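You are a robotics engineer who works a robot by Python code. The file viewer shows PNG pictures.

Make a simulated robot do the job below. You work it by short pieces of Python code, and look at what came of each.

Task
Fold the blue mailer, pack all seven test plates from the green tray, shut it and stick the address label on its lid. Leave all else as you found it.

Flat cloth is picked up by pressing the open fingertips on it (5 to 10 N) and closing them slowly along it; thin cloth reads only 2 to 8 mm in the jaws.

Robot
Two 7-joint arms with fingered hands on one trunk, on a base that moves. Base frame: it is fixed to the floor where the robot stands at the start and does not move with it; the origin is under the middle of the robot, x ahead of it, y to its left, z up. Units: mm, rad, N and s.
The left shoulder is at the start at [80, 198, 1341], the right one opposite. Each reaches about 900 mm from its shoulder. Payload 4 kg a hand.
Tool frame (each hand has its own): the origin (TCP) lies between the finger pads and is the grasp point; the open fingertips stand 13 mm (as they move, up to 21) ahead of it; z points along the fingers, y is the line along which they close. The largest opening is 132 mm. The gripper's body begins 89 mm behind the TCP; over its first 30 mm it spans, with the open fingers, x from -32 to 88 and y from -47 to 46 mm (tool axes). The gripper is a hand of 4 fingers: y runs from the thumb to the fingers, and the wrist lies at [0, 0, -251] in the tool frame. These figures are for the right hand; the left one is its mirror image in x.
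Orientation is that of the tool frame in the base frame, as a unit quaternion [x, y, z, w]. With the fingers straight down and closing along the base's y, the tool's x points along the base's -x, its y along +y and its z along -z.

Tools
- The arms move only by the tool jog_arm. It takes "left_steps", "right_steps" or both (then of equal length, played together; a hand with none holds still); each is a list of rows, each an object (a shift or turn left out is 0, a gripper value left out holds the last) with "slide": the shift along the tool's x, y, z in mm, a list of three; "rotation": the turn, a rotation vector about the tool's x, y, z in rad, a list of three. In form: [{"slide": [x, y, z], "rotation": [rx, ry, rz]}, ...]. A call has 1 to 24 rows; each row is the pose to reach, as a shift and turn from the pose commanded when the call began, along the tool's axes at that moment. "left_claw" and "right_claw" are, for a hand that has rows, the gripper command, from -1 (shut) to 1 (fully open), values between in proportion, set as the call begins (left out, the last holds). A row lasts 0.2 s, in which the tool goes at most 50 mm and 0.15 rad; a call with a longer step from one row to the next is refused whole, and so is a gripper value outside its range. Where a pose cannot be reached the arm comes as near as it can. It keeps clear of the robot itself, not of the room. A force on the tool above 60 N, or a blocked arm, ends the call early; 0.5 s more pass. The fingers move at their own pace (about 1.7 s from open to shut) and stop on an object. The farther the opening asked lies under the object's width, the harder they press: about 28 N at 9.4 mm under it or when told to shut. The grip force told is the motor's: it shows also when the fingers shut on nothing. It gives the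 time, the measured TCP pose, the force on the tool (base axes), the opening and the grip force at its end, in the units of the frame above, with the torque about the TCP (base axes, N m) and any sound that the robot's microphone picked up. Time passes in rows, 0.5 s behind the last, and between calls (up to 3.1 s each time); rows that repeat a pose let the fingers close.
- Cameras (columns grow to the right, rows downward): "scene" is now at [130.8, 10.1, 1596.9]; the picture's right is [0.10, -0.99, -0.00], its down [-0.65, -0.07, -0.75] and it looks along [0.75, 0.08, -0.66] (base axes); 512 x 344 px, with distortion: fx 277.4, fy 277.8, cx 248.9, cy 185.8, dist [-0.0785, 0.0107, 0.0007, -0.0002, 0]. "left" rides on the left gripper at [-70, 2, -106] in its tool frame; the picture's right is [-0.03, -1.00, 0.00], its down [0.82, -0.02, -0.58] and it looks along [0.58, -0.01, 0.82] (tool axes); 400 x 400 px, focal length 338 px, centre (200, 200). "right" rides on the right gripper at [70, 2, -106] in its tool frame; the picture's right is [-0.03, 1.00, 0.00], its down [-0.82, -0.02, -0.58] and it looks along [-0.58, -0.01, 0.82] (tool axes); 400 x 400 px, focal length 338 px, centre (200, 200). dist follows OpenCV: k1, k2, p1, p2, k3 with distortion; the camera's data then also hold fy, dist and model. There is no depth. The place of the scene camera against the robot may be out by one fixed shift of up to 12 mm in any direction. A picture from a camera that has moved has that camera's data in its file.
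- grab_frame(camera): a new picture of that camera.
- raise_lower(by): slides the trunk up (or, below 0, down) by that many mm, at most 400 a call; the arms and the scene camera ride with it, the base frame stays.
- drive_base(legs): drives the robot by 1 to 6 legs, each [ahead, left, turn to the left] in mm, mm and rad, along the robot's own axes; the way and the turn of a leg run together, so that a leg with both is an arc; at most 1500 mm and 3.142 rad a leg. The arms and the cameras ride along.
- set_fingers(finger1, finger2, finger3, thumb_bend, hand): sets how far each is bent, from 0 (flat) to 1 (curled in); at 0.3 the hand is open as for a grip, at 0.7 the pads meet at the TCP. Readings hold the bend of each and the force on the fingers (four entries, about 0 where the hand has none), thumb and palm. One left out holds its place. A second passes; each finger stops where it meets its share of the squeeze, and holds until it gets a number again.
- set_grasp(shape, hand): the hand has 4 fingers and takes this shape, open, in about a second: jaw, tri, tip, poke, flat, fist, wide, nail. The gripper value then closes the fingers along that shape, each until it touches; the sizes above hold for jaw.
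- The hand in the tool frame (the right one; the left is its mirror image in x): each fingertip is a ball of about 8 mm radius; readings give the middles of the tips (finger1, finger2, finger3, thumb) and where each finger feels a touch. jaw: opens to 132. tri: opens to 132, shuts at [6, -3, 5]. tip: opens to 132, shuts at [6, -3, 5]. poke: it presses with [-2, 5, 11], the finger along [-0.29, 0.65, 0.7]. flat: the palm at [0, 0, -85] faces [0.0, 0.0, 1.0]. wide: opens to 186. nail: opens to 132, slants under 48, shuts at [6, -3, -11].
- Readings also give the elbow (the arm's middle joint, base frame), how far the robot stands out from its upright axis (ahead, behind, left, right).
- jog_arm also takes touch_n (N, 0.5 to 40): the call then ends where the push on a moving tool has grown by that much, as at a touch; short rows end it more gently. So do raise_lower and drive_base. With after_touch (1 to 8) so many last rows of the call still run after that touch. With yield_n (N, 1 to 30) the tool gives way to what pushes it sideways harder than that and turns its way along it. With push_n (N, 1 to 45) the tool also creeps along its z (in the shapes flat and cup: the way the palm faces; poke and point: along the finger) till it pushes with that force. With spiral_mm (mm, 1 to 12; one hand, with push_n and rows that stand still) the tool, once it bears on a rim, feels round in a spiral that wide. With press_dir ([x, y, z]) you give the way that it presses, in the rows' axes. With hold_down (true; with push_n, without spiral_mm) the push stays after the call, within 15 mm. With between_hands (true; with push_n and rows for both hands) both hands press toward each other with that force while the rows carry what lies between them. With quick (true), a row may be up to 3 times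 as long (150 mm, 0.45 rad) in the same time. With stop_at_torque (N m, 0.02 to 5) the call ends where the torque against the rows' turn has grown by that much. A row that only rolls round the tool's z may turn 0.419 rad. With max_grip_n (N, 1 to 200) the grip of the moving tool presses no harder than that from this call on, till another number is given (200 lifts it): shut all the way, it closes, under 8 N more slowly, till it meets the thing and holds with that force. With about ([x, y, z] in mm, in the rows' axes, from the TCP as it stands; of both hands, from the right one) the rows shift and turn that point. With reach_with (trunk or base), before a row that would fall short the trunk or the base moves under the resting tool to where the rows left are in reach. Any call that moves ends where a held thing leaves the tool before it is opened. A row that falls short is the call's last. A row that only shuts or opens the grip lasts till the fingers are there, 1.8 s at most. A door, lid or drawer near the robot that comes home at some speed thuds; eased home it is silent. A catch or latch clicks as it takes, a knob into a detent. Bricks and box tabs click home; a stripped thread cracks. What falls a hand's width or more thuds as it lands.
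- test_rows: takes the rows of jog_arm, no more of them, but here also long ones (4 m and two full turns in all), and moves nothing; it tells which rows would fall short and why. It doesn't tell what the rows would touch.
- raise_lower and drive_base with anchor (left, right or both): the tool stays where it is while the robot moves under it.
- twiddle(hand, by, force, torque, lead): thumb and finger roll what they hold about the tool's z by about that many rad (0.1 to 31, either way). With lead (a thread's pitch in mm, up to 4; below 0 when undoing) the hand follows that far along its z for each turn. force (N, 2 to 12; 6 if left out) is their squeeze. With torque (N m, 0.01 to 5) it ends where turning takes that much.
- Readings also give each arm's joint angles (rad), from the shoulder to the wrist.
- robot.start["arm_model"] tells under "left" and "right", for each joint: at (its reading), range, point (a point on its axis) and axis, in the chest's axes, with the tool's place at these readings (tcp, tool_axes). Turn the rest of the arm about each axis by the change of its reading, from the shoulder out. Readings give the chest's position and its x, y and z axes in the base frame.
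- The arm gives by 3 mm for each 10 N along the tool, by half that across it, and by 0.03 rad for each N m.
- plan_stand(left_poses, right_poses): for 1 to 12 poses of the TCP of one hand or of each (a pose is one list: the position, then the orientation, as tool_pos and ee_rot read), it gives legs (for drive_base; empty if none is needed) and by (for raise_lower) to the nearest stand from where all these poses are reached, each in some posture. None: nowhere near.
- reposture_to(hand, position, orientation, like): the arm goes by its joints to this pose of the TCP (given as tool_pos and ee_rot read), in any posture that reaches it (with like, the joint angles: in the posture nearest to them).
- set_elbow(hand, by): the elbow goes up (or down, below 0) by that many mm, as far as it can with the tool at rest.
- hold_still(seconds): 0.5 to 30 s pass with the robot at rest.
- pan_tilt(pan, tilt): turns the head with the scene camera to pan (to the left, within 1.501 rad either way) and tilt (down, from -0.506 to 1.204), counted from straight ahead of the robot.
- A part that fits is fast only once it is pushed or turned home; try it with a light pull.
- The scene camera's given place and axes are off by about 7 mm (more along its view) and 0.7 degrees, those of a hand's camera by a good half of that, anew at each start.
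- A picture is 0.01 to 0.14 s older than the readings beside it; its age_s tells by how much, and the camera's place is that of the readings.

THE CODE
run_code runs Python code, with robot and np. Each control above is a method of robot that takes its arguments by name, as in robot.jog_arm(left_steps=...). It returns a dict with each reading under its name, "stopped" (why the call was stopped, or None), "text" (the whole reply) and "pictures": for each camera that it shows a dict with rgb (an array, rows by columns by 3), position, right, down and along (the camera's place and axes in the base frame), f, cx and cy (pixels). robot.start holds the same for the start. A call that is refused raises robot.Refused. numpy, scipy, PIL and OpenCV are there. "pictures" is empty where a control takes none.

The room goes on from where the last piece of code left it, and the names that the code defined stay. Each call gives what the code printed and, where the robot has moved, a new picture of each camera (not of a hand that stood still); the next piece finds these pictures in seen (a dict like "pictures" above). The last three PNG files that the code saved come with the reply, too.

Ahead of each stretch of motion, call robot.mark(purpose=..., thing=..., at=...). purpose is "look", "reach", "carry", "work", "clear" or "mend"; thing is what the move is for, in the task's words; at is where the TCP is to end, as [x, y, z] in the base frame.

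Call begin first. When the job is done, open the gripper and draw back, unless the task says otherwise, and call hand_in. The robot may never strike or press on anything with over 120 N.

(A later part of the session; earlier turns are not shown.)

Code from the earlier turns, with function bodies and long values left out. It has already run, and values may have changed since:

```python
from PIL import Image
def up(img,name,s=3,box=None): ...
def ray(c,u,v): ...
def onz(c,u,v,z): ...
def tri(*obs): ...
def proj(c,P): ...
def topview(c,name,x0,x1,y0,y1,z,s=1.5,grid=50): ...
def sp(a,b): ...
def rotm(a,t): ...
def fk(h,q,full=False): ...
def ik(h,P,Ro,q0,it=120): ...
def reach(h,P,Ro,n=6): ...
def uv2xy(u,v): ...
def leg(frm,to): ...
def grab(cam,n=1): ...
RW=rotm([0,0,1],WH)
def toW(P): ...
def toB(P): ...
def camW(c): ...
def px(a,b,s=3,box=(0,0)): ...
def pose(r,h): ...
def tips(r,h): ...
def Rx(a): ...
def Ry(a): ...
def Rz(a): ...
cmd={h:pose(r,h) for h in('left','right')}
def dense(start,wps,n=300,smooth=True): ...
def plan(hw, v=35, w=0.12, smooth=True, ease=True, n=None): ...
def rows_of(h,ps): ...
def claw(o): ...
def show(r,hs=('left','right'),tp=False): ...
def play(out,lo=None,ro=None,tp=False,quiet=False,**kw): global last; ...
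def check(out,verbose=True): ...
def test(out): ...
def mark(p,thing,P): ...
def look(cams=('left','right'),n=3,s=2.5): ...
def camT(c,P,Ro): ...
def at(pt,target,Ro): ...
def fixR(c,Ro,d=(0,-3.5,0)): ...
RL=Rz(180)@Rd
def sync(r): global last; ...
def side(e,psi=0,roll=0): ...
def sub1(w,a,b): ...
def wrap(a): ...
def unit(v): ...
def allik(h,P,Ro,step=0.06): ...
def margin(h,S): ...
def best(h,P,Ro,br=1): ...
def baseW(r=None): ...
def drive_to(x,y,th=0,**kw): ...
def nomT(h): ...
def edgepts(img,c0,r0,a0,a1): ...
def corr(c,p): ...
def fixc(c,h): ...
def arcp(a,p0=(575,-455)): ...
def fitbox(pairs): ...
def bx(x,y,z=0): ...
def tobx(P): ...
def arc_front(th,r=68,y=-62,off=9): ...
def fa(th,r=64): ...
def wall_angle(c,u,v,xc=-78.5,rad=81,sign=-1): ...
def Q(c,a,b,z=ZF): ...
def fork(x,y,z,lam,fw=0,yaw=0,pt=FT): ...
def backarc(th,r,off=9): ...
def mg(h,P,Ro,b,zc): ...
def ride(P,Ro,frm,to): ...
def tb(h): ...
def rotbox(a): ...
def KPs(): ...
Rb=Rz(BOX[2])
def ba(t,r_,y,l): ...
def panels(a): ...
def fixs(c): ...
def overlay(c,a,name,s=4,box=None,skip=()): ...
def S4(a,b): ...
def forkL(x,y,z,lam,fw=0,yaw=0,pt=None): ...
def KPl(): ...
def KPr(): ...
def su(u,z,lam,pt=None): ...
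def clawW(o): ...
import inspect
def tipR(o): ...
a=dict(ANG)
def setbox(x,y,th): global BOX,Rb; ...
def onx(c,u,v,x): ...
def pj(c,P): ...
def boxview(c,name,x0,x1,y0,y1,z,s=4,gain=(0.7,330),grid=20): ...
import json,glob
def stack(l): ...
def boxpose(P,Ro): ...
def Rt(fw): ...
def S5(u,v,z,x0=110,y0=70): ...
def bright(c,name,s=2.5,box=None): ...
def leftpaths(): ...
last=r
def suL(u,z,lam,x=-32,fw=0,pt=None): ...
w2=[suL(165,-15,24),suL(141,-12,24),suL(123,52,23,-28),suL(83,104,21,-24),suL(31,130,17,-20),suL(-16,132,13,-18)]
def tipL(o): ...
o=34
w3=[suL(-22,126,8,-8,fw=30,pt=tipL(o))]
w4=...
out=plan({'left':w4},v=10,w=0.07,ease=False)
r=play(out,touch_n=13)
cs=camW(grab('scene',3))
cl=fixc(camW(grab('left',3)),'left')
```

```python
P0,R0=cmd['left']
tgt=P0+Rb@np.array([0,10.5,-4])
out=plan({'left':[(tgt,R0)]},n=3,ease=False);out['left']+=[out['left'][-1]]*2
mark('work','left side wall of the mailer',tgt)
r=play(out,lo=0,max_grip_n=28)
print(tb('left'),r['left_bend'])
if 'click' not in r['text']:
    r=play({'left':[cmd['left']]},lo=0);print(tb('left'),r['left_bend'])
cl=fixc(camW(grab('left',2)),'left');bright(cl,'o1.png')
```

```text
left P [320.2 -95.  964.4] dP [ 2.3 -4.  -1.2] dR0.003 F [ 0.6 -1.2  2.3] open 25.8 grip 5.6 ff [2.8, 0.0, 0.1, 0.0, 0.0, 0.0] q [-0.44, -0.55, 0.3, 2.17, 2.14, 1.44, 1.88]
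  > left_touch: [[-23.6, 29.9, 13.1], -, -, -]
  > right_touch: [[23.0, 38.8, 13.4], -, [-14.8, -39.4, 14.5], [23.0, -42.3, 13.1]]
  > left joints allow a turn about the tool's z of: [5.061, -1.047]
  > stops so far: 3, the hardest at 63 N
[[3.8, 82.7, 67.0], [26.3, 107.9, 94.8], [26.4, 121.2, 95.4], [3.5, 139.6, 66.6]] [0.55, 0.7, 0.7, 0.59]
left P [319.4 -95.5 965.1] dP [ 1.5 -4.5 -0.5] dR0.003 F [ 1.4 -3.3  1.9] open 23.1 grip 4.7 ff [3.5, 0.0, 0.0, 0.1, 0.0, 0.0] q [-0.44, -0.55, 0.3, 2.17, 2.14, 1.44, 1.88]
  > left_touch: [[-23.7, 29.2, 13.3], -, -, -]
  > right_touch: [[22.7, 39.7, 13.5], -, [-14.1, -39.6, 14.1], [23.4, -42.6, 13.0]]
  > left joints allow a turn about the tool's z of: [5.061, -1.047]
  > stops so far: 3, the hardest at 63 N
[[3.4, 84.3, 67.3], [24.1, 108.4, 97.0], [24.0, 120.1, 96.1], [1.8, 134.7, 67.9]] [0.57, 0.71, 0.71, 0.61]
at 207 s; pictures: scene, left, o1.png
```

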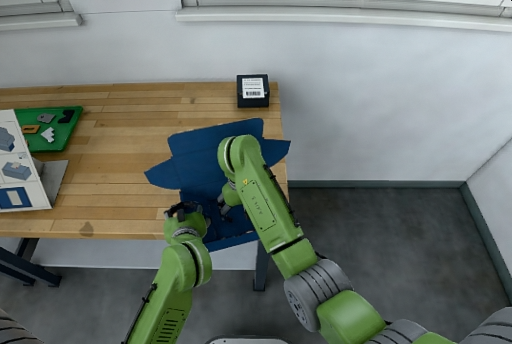

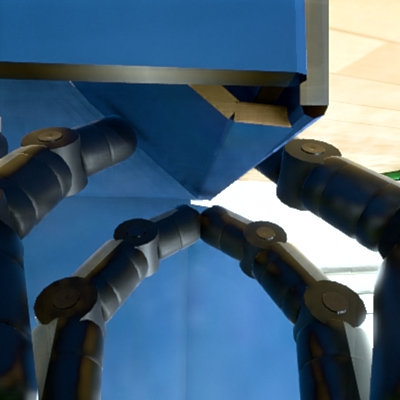

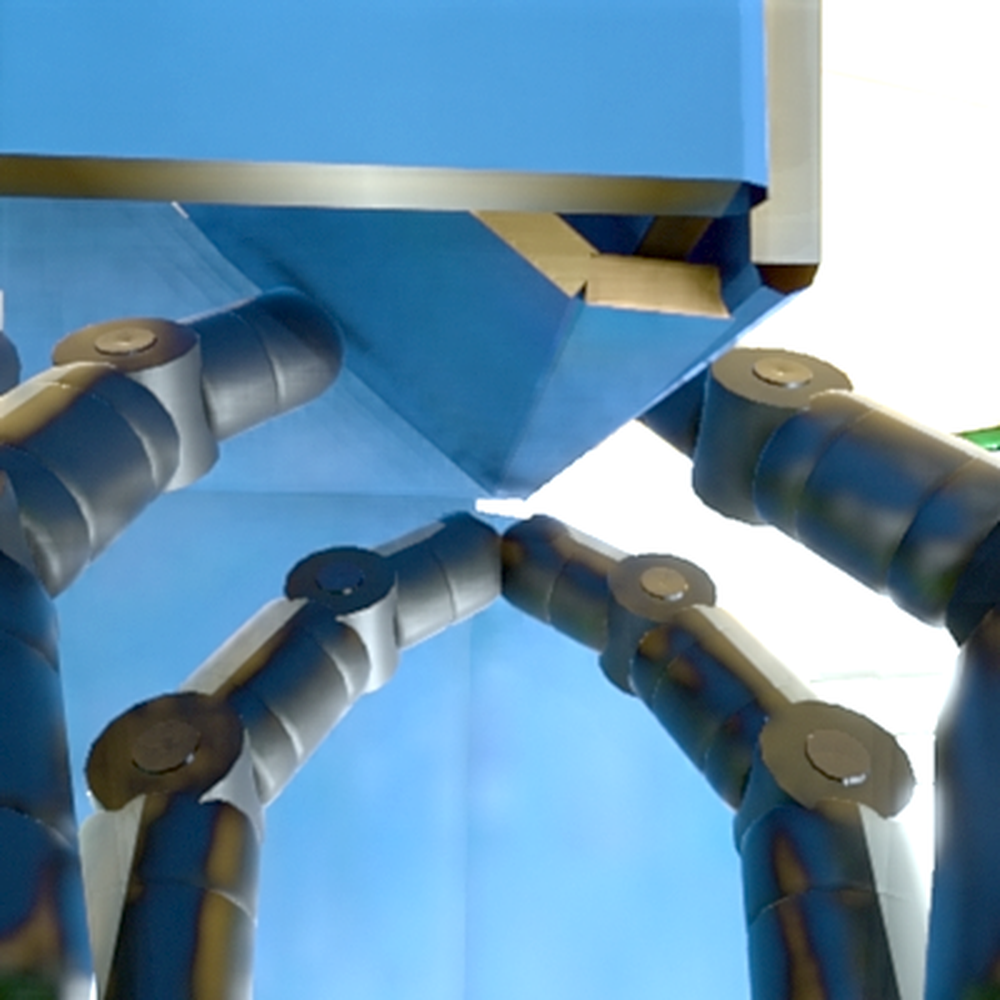

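```python
r_=robot.grab_frame(camera='left');print(r_['text'])
cl=fixc(camW(grab('left',2)),'left');bright(cl,'o1.png')
```

```text
taken
at 209 s; pictures: o1.png
```

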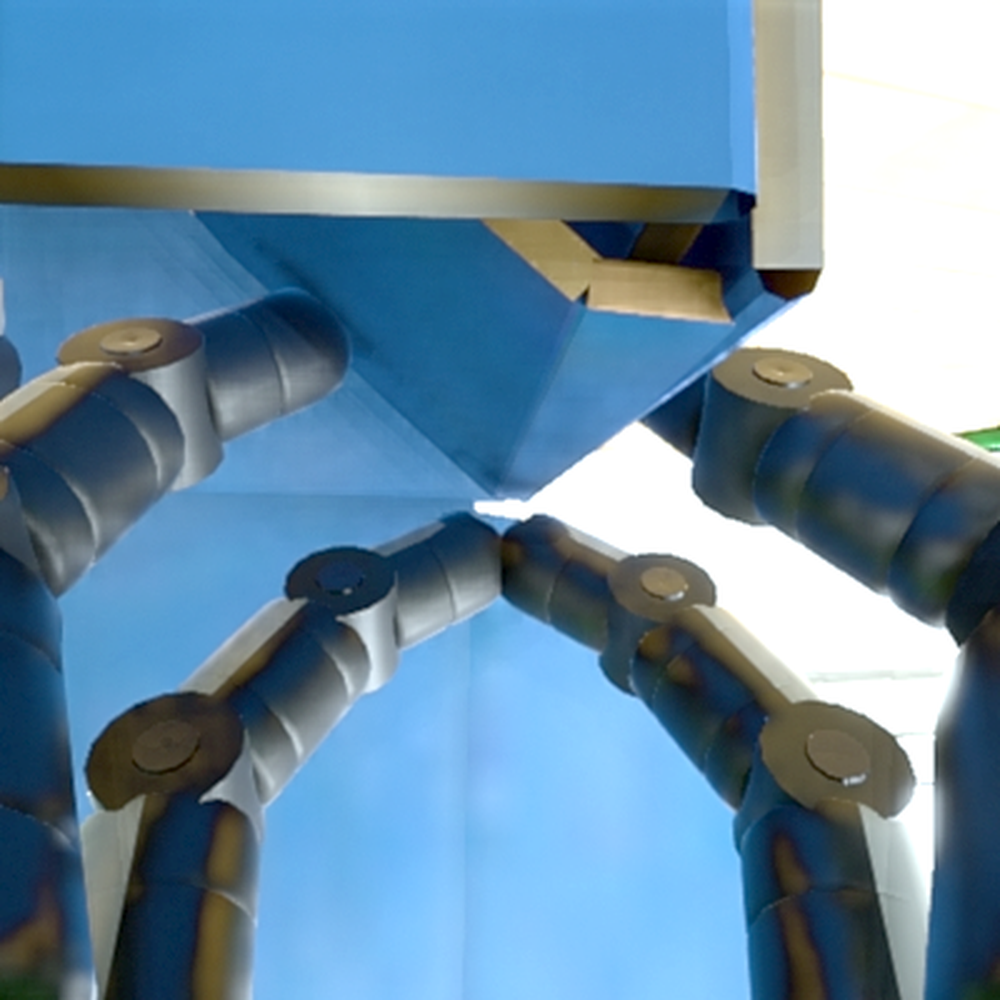

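```python
P0,R0=cmd['left']
tgt=P0+Rb@np.array([0,-6,-0.5])
out=plan({'left':[(tgt,R0)]},n=2,ease=False);out['left']+=[out['left'][-1]]*5
mark('work','left side wall of the mailer',tgt)
r=play(out,lo=0,max_grip_n=28)
print(tb('left'),r['left_bend'])
cl=fixc(camW(grab('left',2)),'left');bright(cl,'o1.png')
```

```text
left P [321.9 -98.7 965. ] dP [ 2.2 -2.  -0.1] dR0.003 F [0.6 3.8 0.6] open 15.7 grip 15.3 ff [4.6, 0.1, 0.0, 0.1, 8.6, 0.0] q [-0.45, -0.54, 0.3, 2.16, 2.12, 1.46, 1.89]
  > left_touch: [[-22.7, 14.3, 9.6], -, -, [-18.3, -10.8, 3.3]]
  > right_touch: [[23.7, 38.8, 14.3], -, [-13.7, -39.1, 14.9], [23.1, -42.6, 14.2]]
  > left joints allow a turn about the tool's z of: [5.061, -1.047]
  > stops so far: 3, the hardest at 63 N
[[2.0, 93.6, 68.9], [26.2, 105.2, 96.2], [25.1, 115.6, 95.8], [1.7, 128.1, 68.5]] [0.66, 0.71, 0.71, 0.63]
at 211 s; pictures: scene, left, o1.png
```

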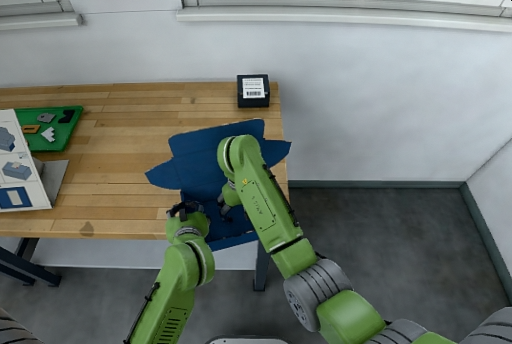

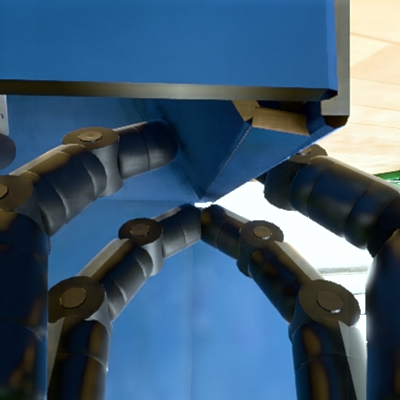

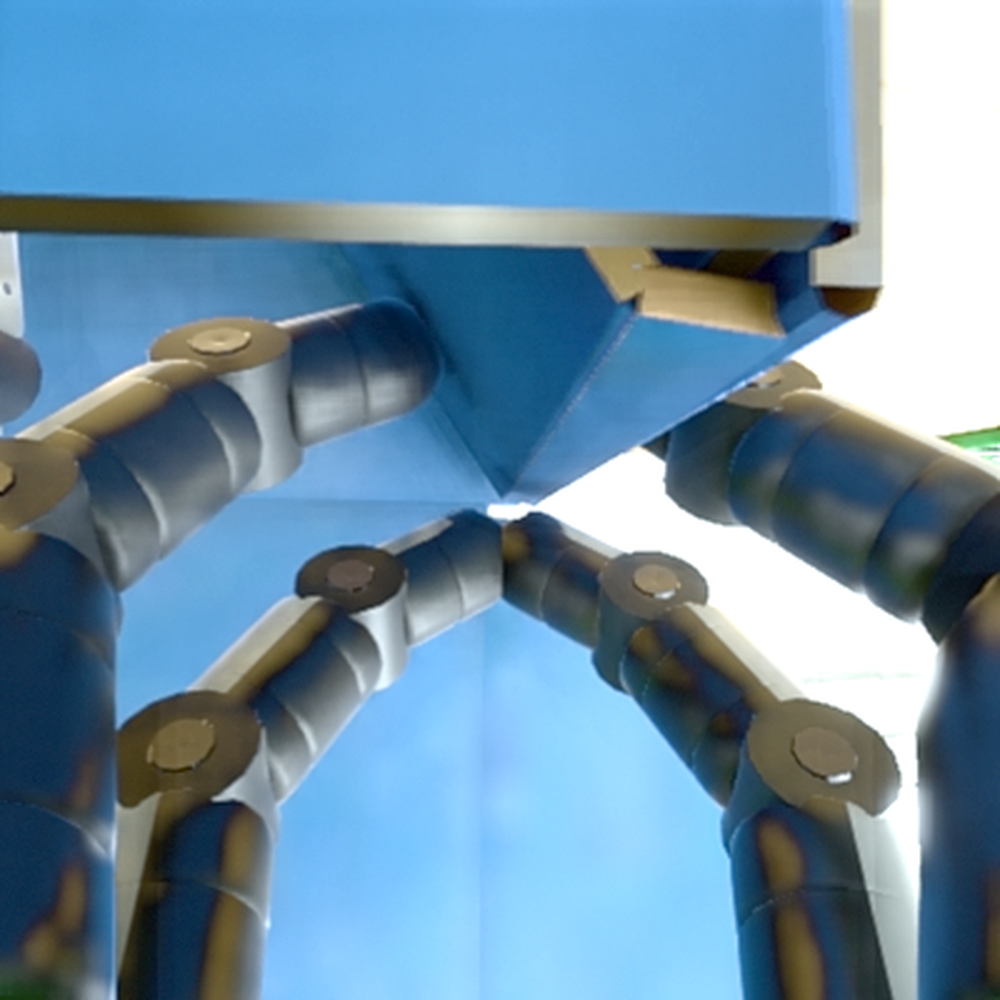

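```python
P0,R0=cmd['left']
tgt=P0+Rb@np.array([0,5,0])
out=plan({'left':[(tgt,R0)]},n=4,ease=False);out['left']+=[out['left'][-1]]*2
mark('work','left side wall of the mailer',tgt)
r=play(out,lo=0,max_grip_n=28)
print(tb('left'),r['left_bend'])
cl=fixc(camW(grab('left',2)),'left');bright(cl,'o1.png')
```

```text
left P [319.5 -94.1 963.3] dP [ 1.3 -2.1 -1.8] dR0.007 F [-0.4  2.2  0.2] open 8.5 grip 26.8 ff [11.5, 0.1, 0.0, 0.0, 14.1, 0.0] q [-0.44, -0.55, 0.3, 2.16, 2.13, 1.45, 1.88]
  > left_touch: [[-19.6, 8.2, 3.9], -, -, [-18.1, -7.0, 2.7]]
  > right_touch: [[22.8, 39.3, 15.5], -, [-14.5, -37.9, 14.3], [23.0, -42.0, 13.8]]
  > left joints allow a turn about the tool's z of: [5.061, -1.047]
  > stops so far: 3, the hardest at 63 N
[[1.1, 103.1, 67.5], [25.7, 110.9, 93.5], [26.0, 121.3, 93.5], [0.7, 127.4, 67.3]] [0.68, 0.71, 0.71, 0.65]
at 213 s; pictures: scene, left, o1.png
```

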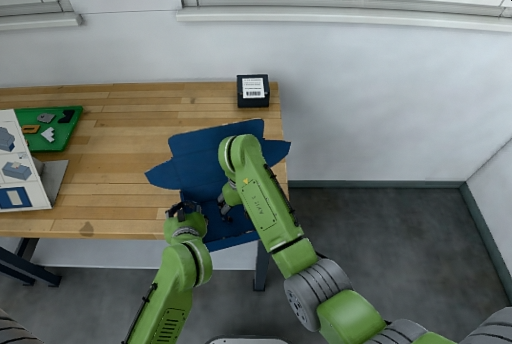

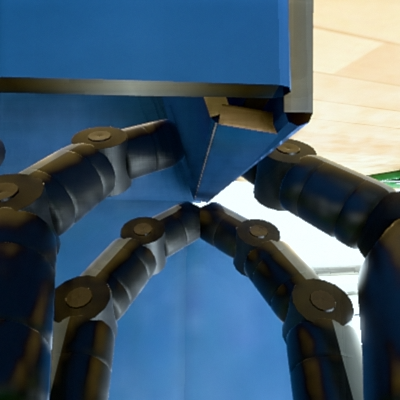

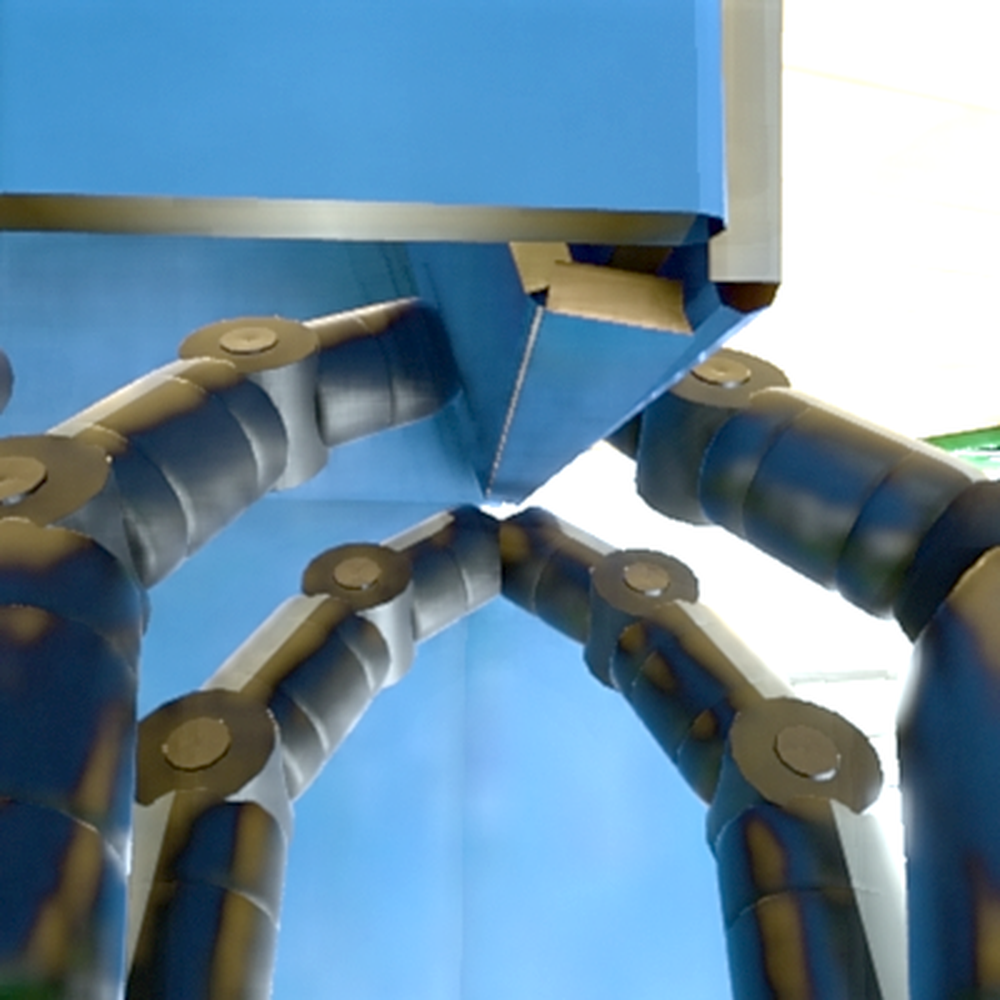

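```python
cl=fixc(camW(grab('left',2)),'left');bright(cl,'o1.png')
```

```text
at 213 s; pictures: o1.png
```

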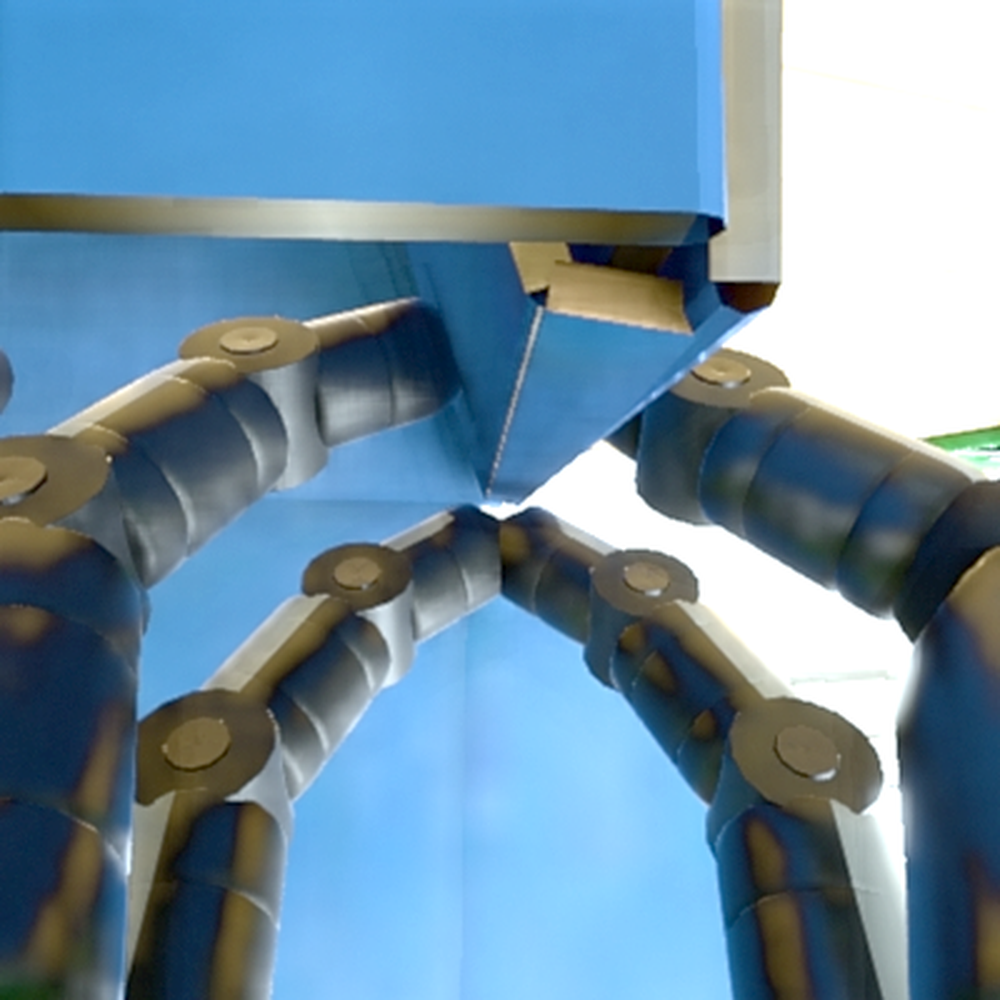

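```python
P0,R0=cmd['left']
def Lt(fw): return Rb@Ry(-fw)@RL
w5=[(P0+Rb@[0,-2,1],R0),(bx(6,116,66),Lt(33)),(bx(0,117,37),Lt(14))]
out=plan({'left':w5},v=14,w=0.125,ease=False);out['left']=[out['left'][0]]+out['left'];check(out);t=test(out)
out['left'][0]=(P0+Rb@[0,-1,0.5],R0)
mark('work','left side wall of the mailer',w5[-1][0])
r=play(out,lo=clawW(33),touch_n=22)
print(tb('left'),r['left_bend'])
if not r['stopped']:
    r=play({'left':[cmd['left']]},lo=0,max_grip_n=28);print(tb('left'),r['left_bend'])
cl=fixc(camW(grab('left',2)),'left');bright(cl,'o1.png')
```

```text
left 7 rows, worst ik 0.0 q end [-0.16, -0.32, 0.58, 1.79, 2.18, 2.32, 1.13]
every row is in reach
left fingertips at the last pose, as now bent (base frame): [[651.0, 361.0, 909.0], [676.0, 334.0, 914.0], [685.0, 340.0, 914.0], [673.0, 374.0, 908.0]]
left P [309.6 -98.2 916.6] dP [ 0.1 -2.5 -0.7] dR0.009 F [0.8 0.1 1. ] open 34.4 grip 0.1 ff [0.7, 0.9, 0.1, 0.0, 0.0, 0.0] q [-0.17, -0.32, 0.58, 1.79, 2.18, 2.31, 1.14]
  > left_touch: [[-19.1, 21.8, 8.7], [18.1, 19.0, 7.7], -, -]
  > right_touch: [[22.8, 38.9, 14.0], -, [-14.5, -39.3, 14.2], [23.3, -42.0, 14.3]]
  > left joints allow a turn about the tool's z of: [4.363, -1.92]
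  > stops so far: 3, the hardest at 63 N
[[-16.9, 87.1, 27.1], [18.3, 89.5, 35.9], [18.3, 139.5, 36.0], [-16.2, 139.7, 25.9]] [0.58, 0.6, 0.6, 0.6]
left P [310.5 -95.  913.5] dP [ 1.   0.7 -3.8] dR0.011 F [-1.2  9.8  0. ] open 18.0 grip 27.8 ff [10.7, 13.0, 16.6, 0.0, 18.7, 0.0] q [-0.17, -0.32, 0.58, 1.79, 2.18, 2.3, 1.14]
  > left_touch: [[-18.8, 14.0, 3.9], [17.7, 13.5, 3.4], [18.2, -6.1, 2.3], [-18.4, -6.2, 3.6]]
  > right_touch: [[22.9, 38.1, 14.1], -, [-13.7, -39.9, 13.9], [23.2, -42.1, 13.3]]
  > left joints allow a turn about the tool's z of: [4.363, -1.92]
  > stops so far: 3, the hardest at 63 N
[[-16.0, 97.8, 25.5], [19.0, 99.3, 35.8], [19.6, 128.2, 34.4], [-15.2, 128.1, 25.5]] [0.64, 0.65, 0.69, 0.67]
at 217 s; pictures: scene, left, o1.png
```

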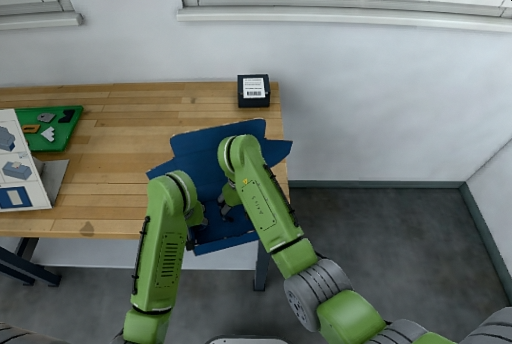

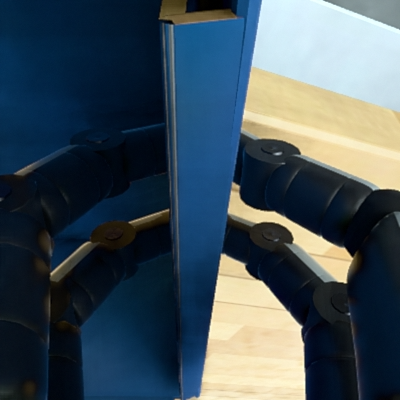

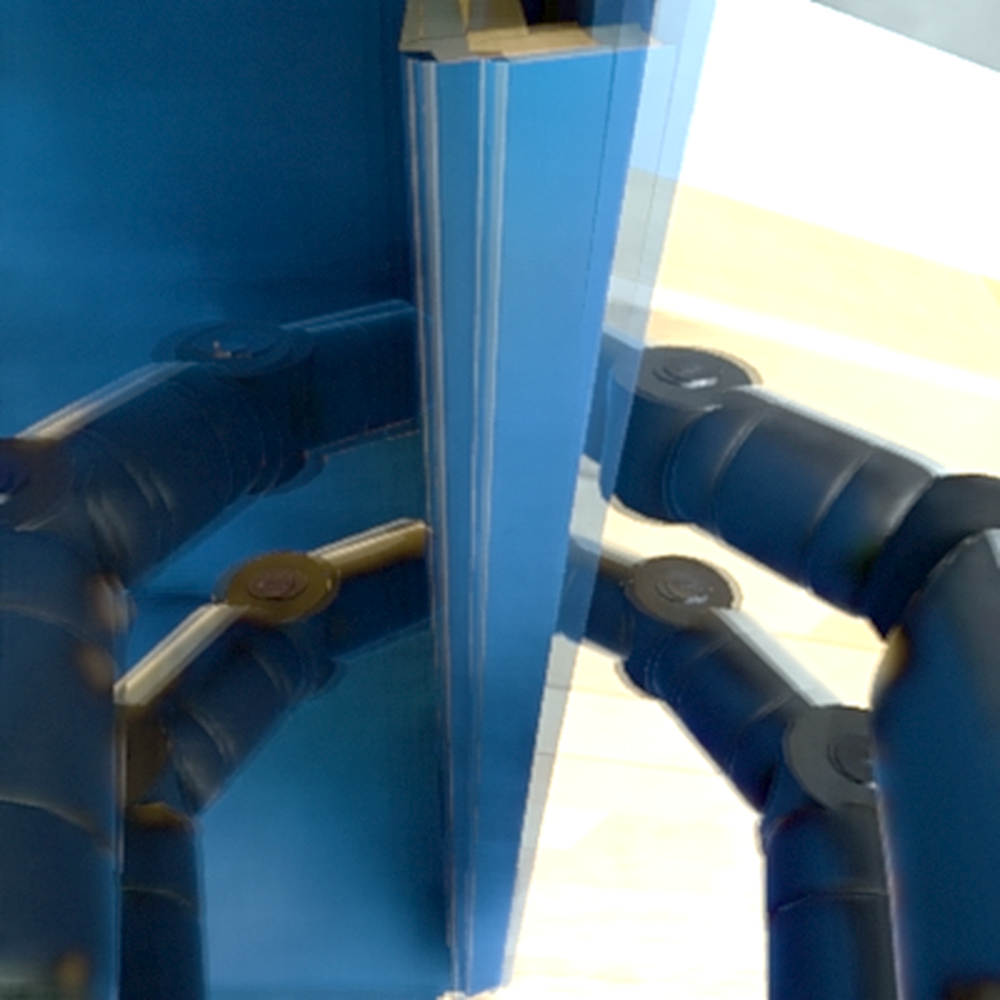

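```python
cl=fixc(camW(grab('left',1)),'left');bright(cl,'o2.png')
P0,R0=cmd['left']
tgt=P0+Rb@np.array([0,5,1])
out=plan({'left':[(tgt,R0)]},n=3,ease=False)
mark('work','left side wall of the mailer',tgt)
r=play(out)
print(tb('left'),r['left_bend'])
cl=fixc(camW(grab('left',1)),'left');bright(cl,'o1.png')
```

```text
left P [309.9 -92.2 912.7] dP [ 1.9 -1.3 -5.6] dR0.005 F [ 0.1  3.3 -0.8] open 14.4 grip 27.8 ff [15.8, 18.7, 19.5, 0.0, 18.2, 0.0] q [-0.15, -0.33, 0.58, 1.79, 2.19, 2.3, 1.13]
  > left_touch: [[-17.5, 8.4, 0.8], [17.3, 7.8, 0.0], [17.6, -0.9, 1.6], [-17.6, -1.2, 1.9]]
  > right_touch: [[23.2, 38.0, 14.2], -, [-13.8, -38.6, 14.0], [23.1, -42.3, 13.0]]
  > left joints allow a turn about the tool's z of: [4.363, -1.92]
  > stops so far: 3, the hardest at 63 N
[[-15.5, 106.4, 26.6], [18.8, 107.8, 36.8], [19.5, 126.6, 34.7], [-15.6, 126.0, 26.7]] [0.69, 0.69, 0.72, 0.68]
at 218 s; pictures: scene, o2.png, o1.png
```

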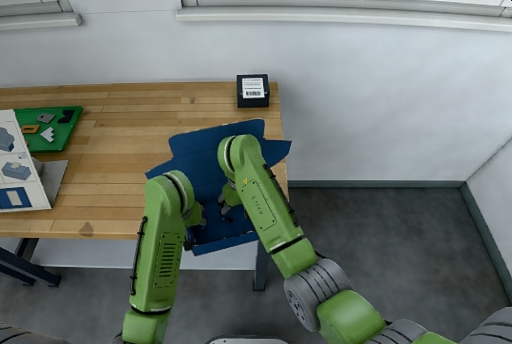

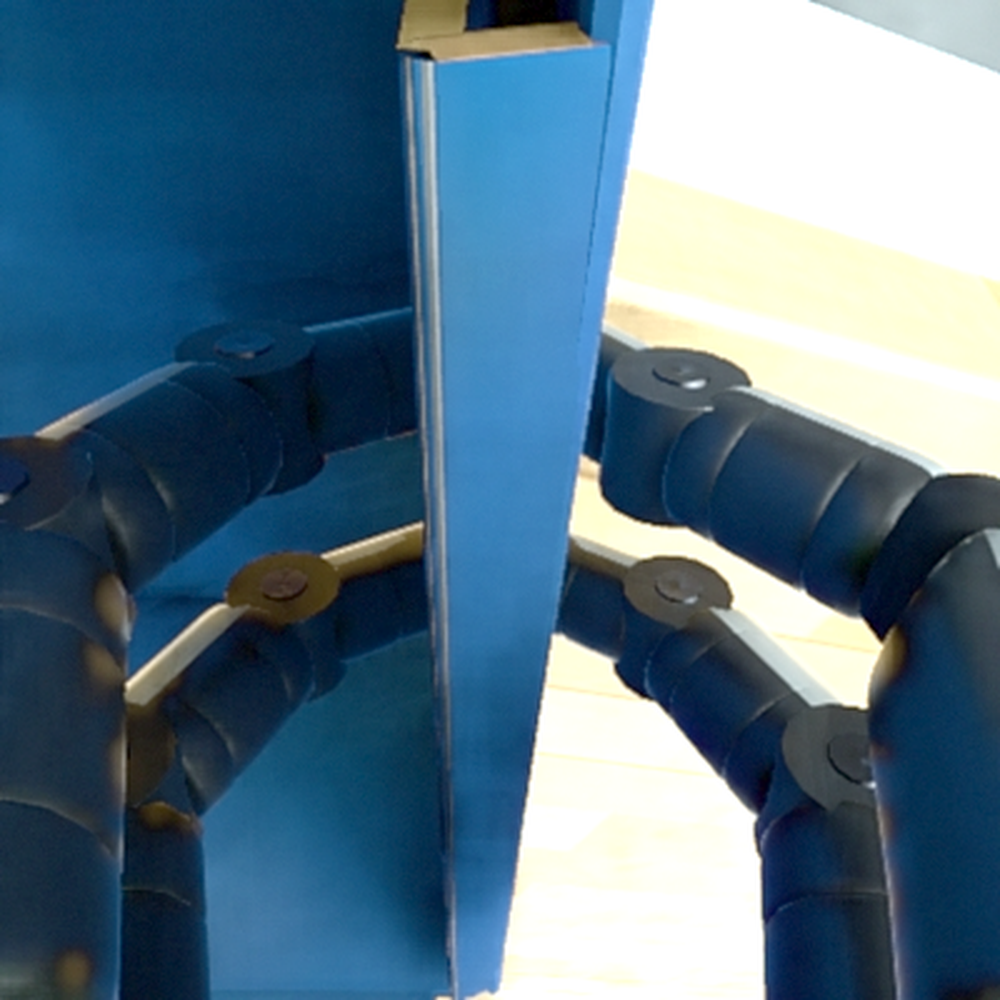

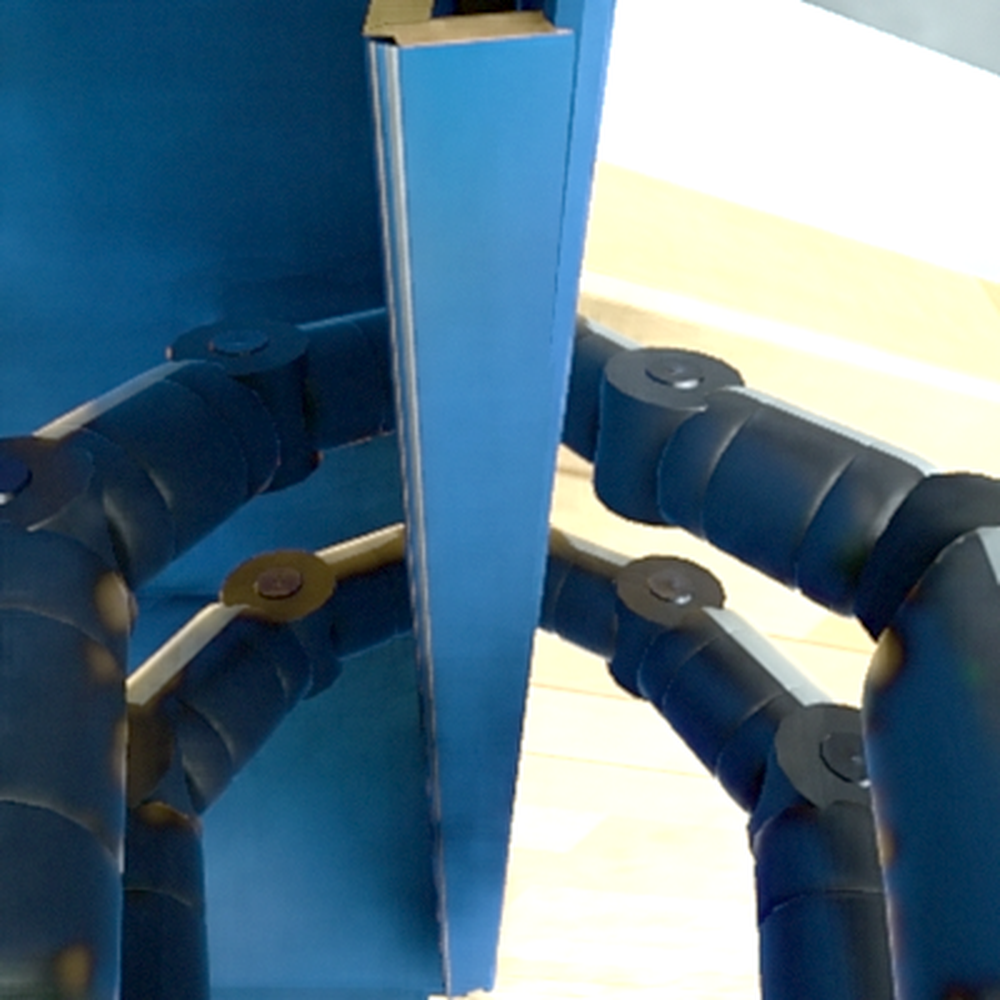

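```python
P0,R0=cmd['left']
out={'left':[(P0-[0,0,3.0*k],R0) for k in range(1,7)]}
mark('work','left side wall of the mailer',pose(last,'left')[0]-[0,0,2])
r=play(out,touch_n=30)
print(tb('left'),r['left_bend'])
cl=fixc(camW(grab('left',1)),'left');bright(cl,'o1.png')
```

```text
left P [309.5 -92.8 911.4] dP [ 1.5 -1.9 11.1] dR0.017 F [-4.8  6.3 24.6] open 15.8 grip 28.3 ff [20.5, 22.7, 23.7, 0.0, 26.3, 0.0] q [-0.15, -0.32, 0.55, 1.8, 2.22, 2.26, 1.16]
  > left_touch: [[-17.9, 8.9, 0.4], [17.8, 7.9, 0.9], [18.2, -1.4, 0.7], [-17.7, -1.0, 2.1]]
  > right_touch: [[22.8, 37.4, 14.0], -, [-13.8, -39.5, 14.7], [23.9, -42.1, 14.1]]
  > left joints allow a turn about the tool's z of: [4.363, -1.92]
  > stops so far: 3, the hardest at 63 N
[[-17.1, 106.8, 26.6], [18.2, 107.3, 35.9], [18.9, 125.9, 34.1], [-16.0, 125.4, 25.1]] [0.69, 0.69, 0.72, 0.68]
at 220 s; pictures: scene, o1.png
```

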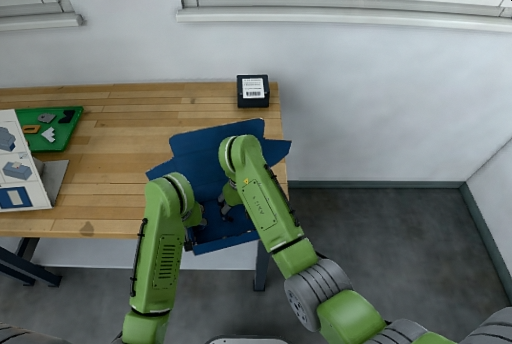

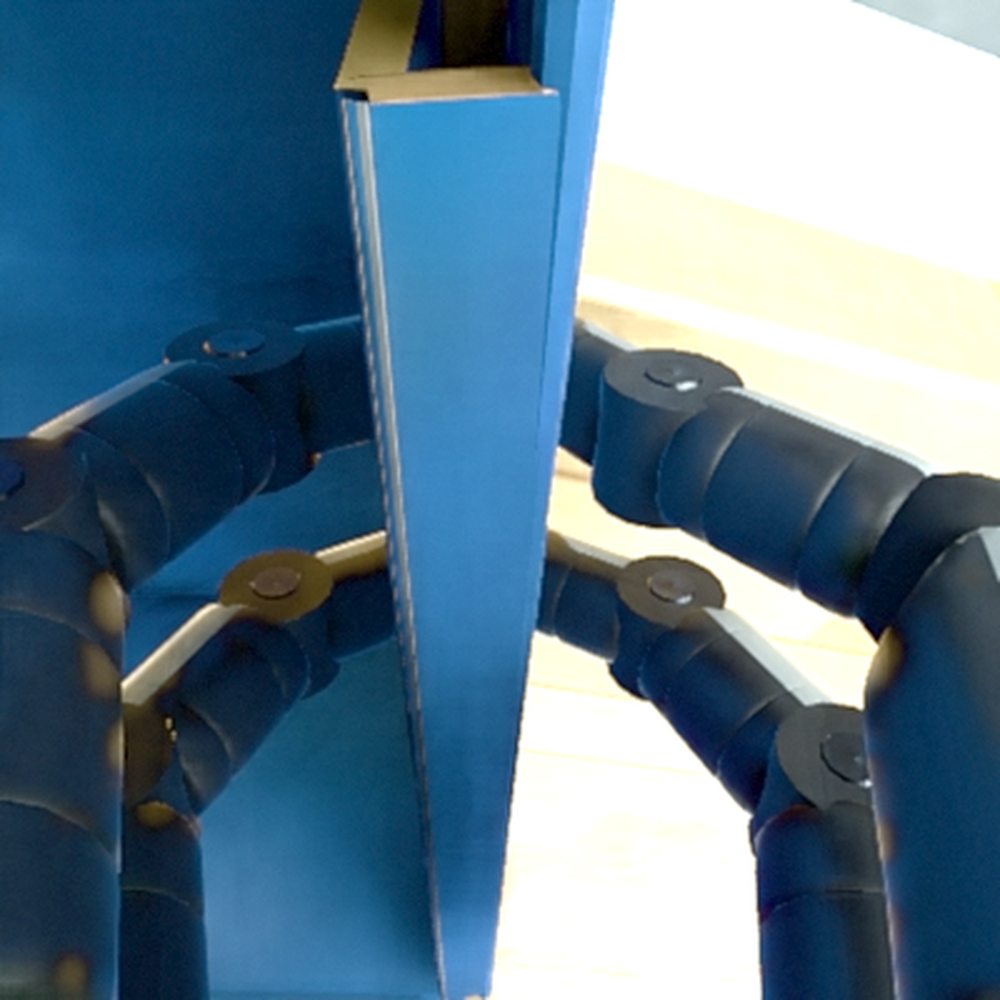

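```python
def grab(cam,n=1):
    rs=[robot.grab_frame(camera=cam) for i in range(n)]
    for q in rs:
        if q['text'].strip()!='taken': print('grab:',q['text'])
    cs_=[q['pictures'][cam] for q in rs]
    c=dict(cs_[-1]);c['rgb']=np.mean([np.asarray(k['rgb'],float) for k in cs_],0).round().astype(np.uint8);return c
P0,R0=cmd['left']
out={'left':[(P0+[0,0,z],R0) for z in (3,7,12,14)]}
mark('clear','left side wall of the mailer',out['left'][-1][0])
r=play(out,lo=clawW(40))
print(tb('left'),r['left_bend'])
cl=fixc(camW(grab('left',1)),'left');bright(cl,'o1.png')
```

```text
left P [309.  -93.3 913.9] dP [ 1.  -2.4 -0.4] dR0.002 F [-0.4 -0.4  0.1] open 42.7 grip 0.1 ff [0.0, 0.0, 0.1, 0.1, 0.1, 0.1] q [-0.15, -0.33, 0.57, 1.8, 2.2, 2.29, 1.13]
  > right_touch: [[23.4, 39.3, 14.5], [-14.3, 39.5, 15.2], [-14.6, -37.1, 14.2], [23.8, -40.4, 13.4]]
  > left joints allow a turn about the tool's z of: [4.363, -1.92]
  > heard: click, click, click, click
  > stops so far: 3, the hardest at 63 N
[[-16.3, 89.3, 25.1], [18.3, 90.9, 34.4], [19.3, 146.6, 32.6], [-15.9, 146.8, 23.6]] [0.57, 0.57, 0.59, 0.58]
at 221 s; pictures: scene, left, o1.png
```

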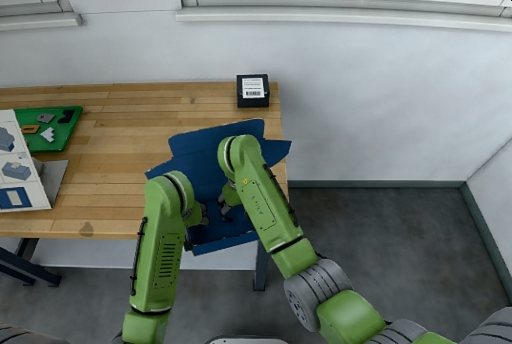

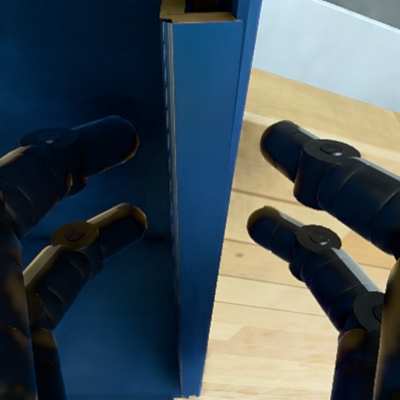

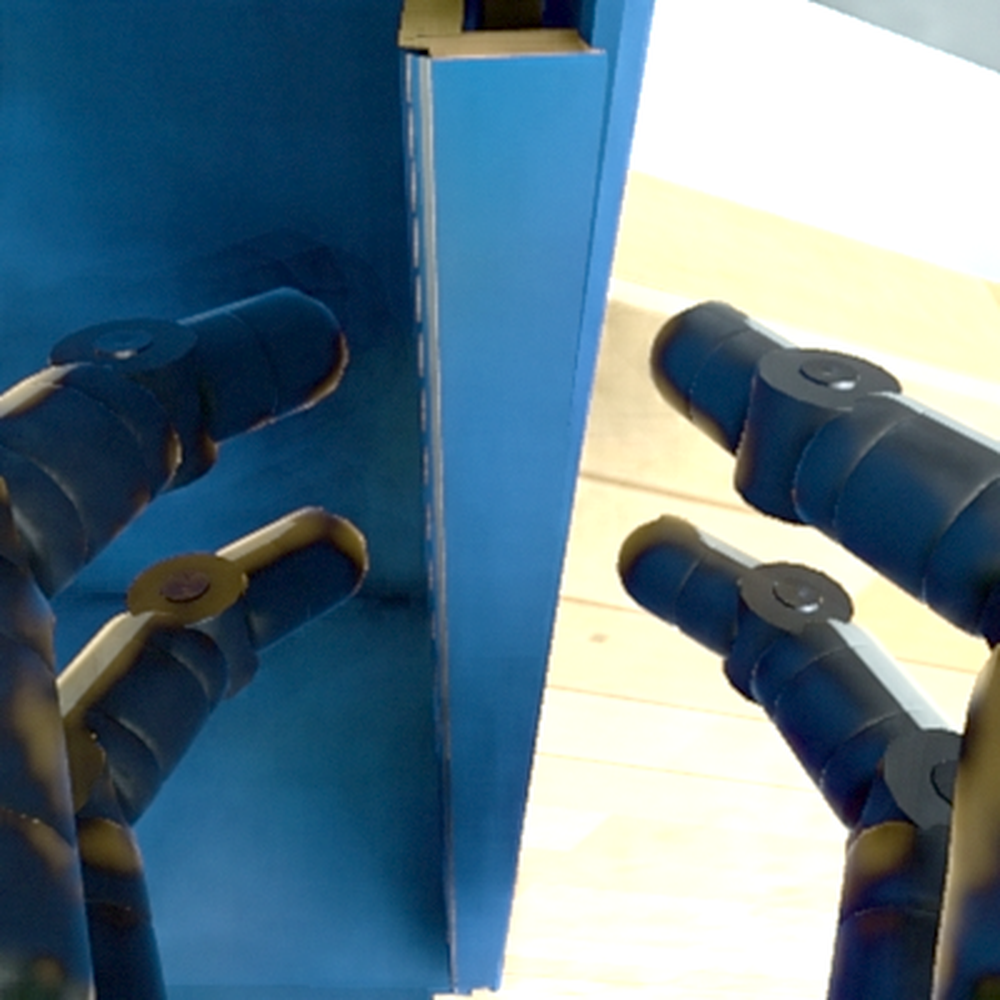

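```python
fs=sorted(glob.glob('pics/*_scene.png'))
L=[]
for f in fs:
    j=json.load(open(f.replace('.png','.json')));p=np.r_[toW(j['position']),RW.T@np.array(j['along'])*300]
    if not L or np.abs(L[-1][1]-p).max()>12: L.append([[f],p,j])
    else: L[-1][0].append(f)
for i,l in enumerate(L): print(i,l[0][0],len(l[0]),l[1].round())
def loadc(l,n=6):
    c=dict(l[2]);
    for k in('position','right','down','along'): c[k]=np.array(c[k])
    c['rgb']=np.mean([np.asarray(Image.open(f).convert('RGB')).astype(float) for f in l[0][:n]],0);return camW(c)
c0=loadc(L[0],1);c1=loadc(L[1],1)
up(c0['rgb'],'o1.png',2);up(c1['rgb'],'o2.png',2)
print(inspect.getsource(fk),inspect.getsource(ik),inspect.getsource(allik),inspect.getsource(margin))
```

```text
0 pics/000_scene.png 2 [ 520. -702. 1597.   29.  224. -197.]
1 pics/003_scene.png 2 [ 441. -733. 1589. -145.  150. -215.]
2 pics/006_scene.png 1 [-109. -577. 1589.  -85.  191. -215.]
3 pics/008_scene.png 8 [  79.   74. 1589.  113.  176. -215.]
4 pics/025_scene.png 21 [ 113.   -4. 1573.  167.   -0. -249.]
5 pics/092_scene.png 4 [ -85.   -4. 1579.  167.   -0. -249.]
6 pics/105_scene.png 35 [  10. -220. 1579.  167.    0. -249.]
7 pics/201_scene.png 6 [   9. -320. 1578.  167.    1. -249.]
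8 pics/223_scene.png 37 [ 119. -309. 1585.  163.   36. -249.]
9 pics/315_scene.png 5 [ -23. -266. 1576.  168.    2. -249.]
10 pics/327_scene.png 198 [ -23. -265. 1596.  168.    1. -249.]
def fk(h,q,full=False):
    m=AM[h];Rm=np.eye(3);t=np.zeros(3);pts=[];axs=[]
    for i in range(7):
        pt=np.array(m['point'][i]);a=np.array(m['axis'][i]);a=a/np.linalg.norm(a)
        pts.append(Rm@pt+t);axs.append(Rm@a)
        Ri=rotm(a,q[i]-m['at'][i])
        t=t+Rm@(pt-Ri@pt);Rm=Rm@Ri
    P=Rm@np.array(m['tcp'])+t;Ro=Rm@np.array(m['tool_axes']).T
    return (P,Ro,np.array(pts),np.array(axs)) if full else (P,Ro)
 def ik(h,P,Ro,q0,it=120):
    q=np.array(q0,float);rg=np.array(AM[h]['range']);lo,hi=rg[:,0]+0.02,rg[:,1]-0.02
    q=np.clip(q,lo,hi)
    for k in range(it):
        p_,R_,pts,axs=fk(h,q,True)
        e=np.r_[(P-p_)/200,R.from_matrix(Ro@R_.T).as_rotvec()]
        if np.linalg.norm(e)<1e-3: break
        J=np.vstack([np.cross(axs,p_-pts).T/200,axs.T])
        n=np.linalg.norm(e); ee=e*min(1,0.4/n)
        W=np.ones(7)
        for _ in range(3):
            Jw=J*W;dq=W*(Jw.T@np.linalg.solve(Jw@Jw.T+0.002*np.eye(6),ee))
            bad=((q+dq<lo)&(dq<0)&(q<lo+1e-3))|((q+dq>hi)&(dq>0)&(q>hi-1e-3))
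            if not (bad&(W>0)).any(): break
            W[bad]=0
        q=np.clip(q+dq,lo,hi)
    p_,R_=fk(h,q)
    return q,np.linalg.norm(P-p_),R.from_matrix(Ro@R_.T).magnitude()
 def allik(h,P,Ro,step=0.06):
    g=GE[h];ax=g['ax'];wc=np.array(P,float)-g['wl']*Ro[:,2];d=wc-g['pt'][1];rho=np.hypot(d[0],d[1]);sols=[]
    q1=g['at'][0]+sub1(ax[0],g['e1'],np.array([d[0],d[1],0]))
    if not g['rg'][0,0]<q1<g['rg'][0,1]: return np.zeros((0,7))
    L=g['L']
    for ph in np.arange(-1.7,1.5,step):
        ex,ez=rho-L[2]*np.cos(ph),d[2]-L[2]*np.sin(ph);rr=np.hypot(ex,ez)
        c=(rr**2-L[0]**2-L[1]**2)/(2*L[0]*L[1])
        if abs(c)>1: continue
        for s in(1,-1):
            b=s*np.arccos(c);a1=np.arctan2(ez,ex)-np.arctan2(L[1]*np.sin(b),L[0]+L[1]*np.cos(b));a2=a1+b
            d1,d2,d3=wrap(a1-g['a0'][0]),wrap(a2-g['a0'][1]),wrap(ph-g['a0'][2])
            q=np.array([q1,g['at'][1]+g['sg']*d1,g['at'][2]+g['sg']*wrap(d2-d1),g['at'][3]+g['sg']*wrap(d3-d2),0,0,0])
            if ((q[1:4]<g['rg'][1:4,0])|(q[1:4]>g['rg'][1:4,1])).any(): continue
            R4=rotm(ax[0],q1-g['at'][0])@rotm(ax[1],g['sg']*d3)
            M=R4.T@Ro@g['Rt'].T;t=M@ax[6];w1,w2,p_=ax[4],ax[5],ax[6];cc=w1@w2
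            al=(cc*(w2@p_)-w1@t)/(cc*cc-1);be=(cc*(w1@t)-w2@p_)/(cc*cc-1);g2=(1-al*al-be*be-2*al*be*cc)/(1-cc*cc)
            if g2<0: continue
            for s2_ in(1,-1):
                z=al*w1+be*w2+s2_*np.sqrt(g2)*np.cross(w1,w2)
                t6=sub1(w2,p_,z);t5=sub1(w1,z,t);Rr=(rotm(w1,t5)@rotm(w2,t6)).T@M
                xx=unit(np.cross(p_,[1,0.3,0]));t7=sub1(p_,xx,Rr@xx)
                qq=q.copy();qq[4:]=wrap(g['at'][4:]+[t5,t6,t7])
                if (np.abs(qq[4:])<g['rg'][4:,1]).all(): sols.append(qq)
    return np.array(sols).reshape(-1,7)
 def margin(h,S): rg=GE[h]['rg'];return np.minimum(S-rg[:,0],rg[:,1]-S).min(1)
at 221 s; pictures: o1.png, o2.png
```

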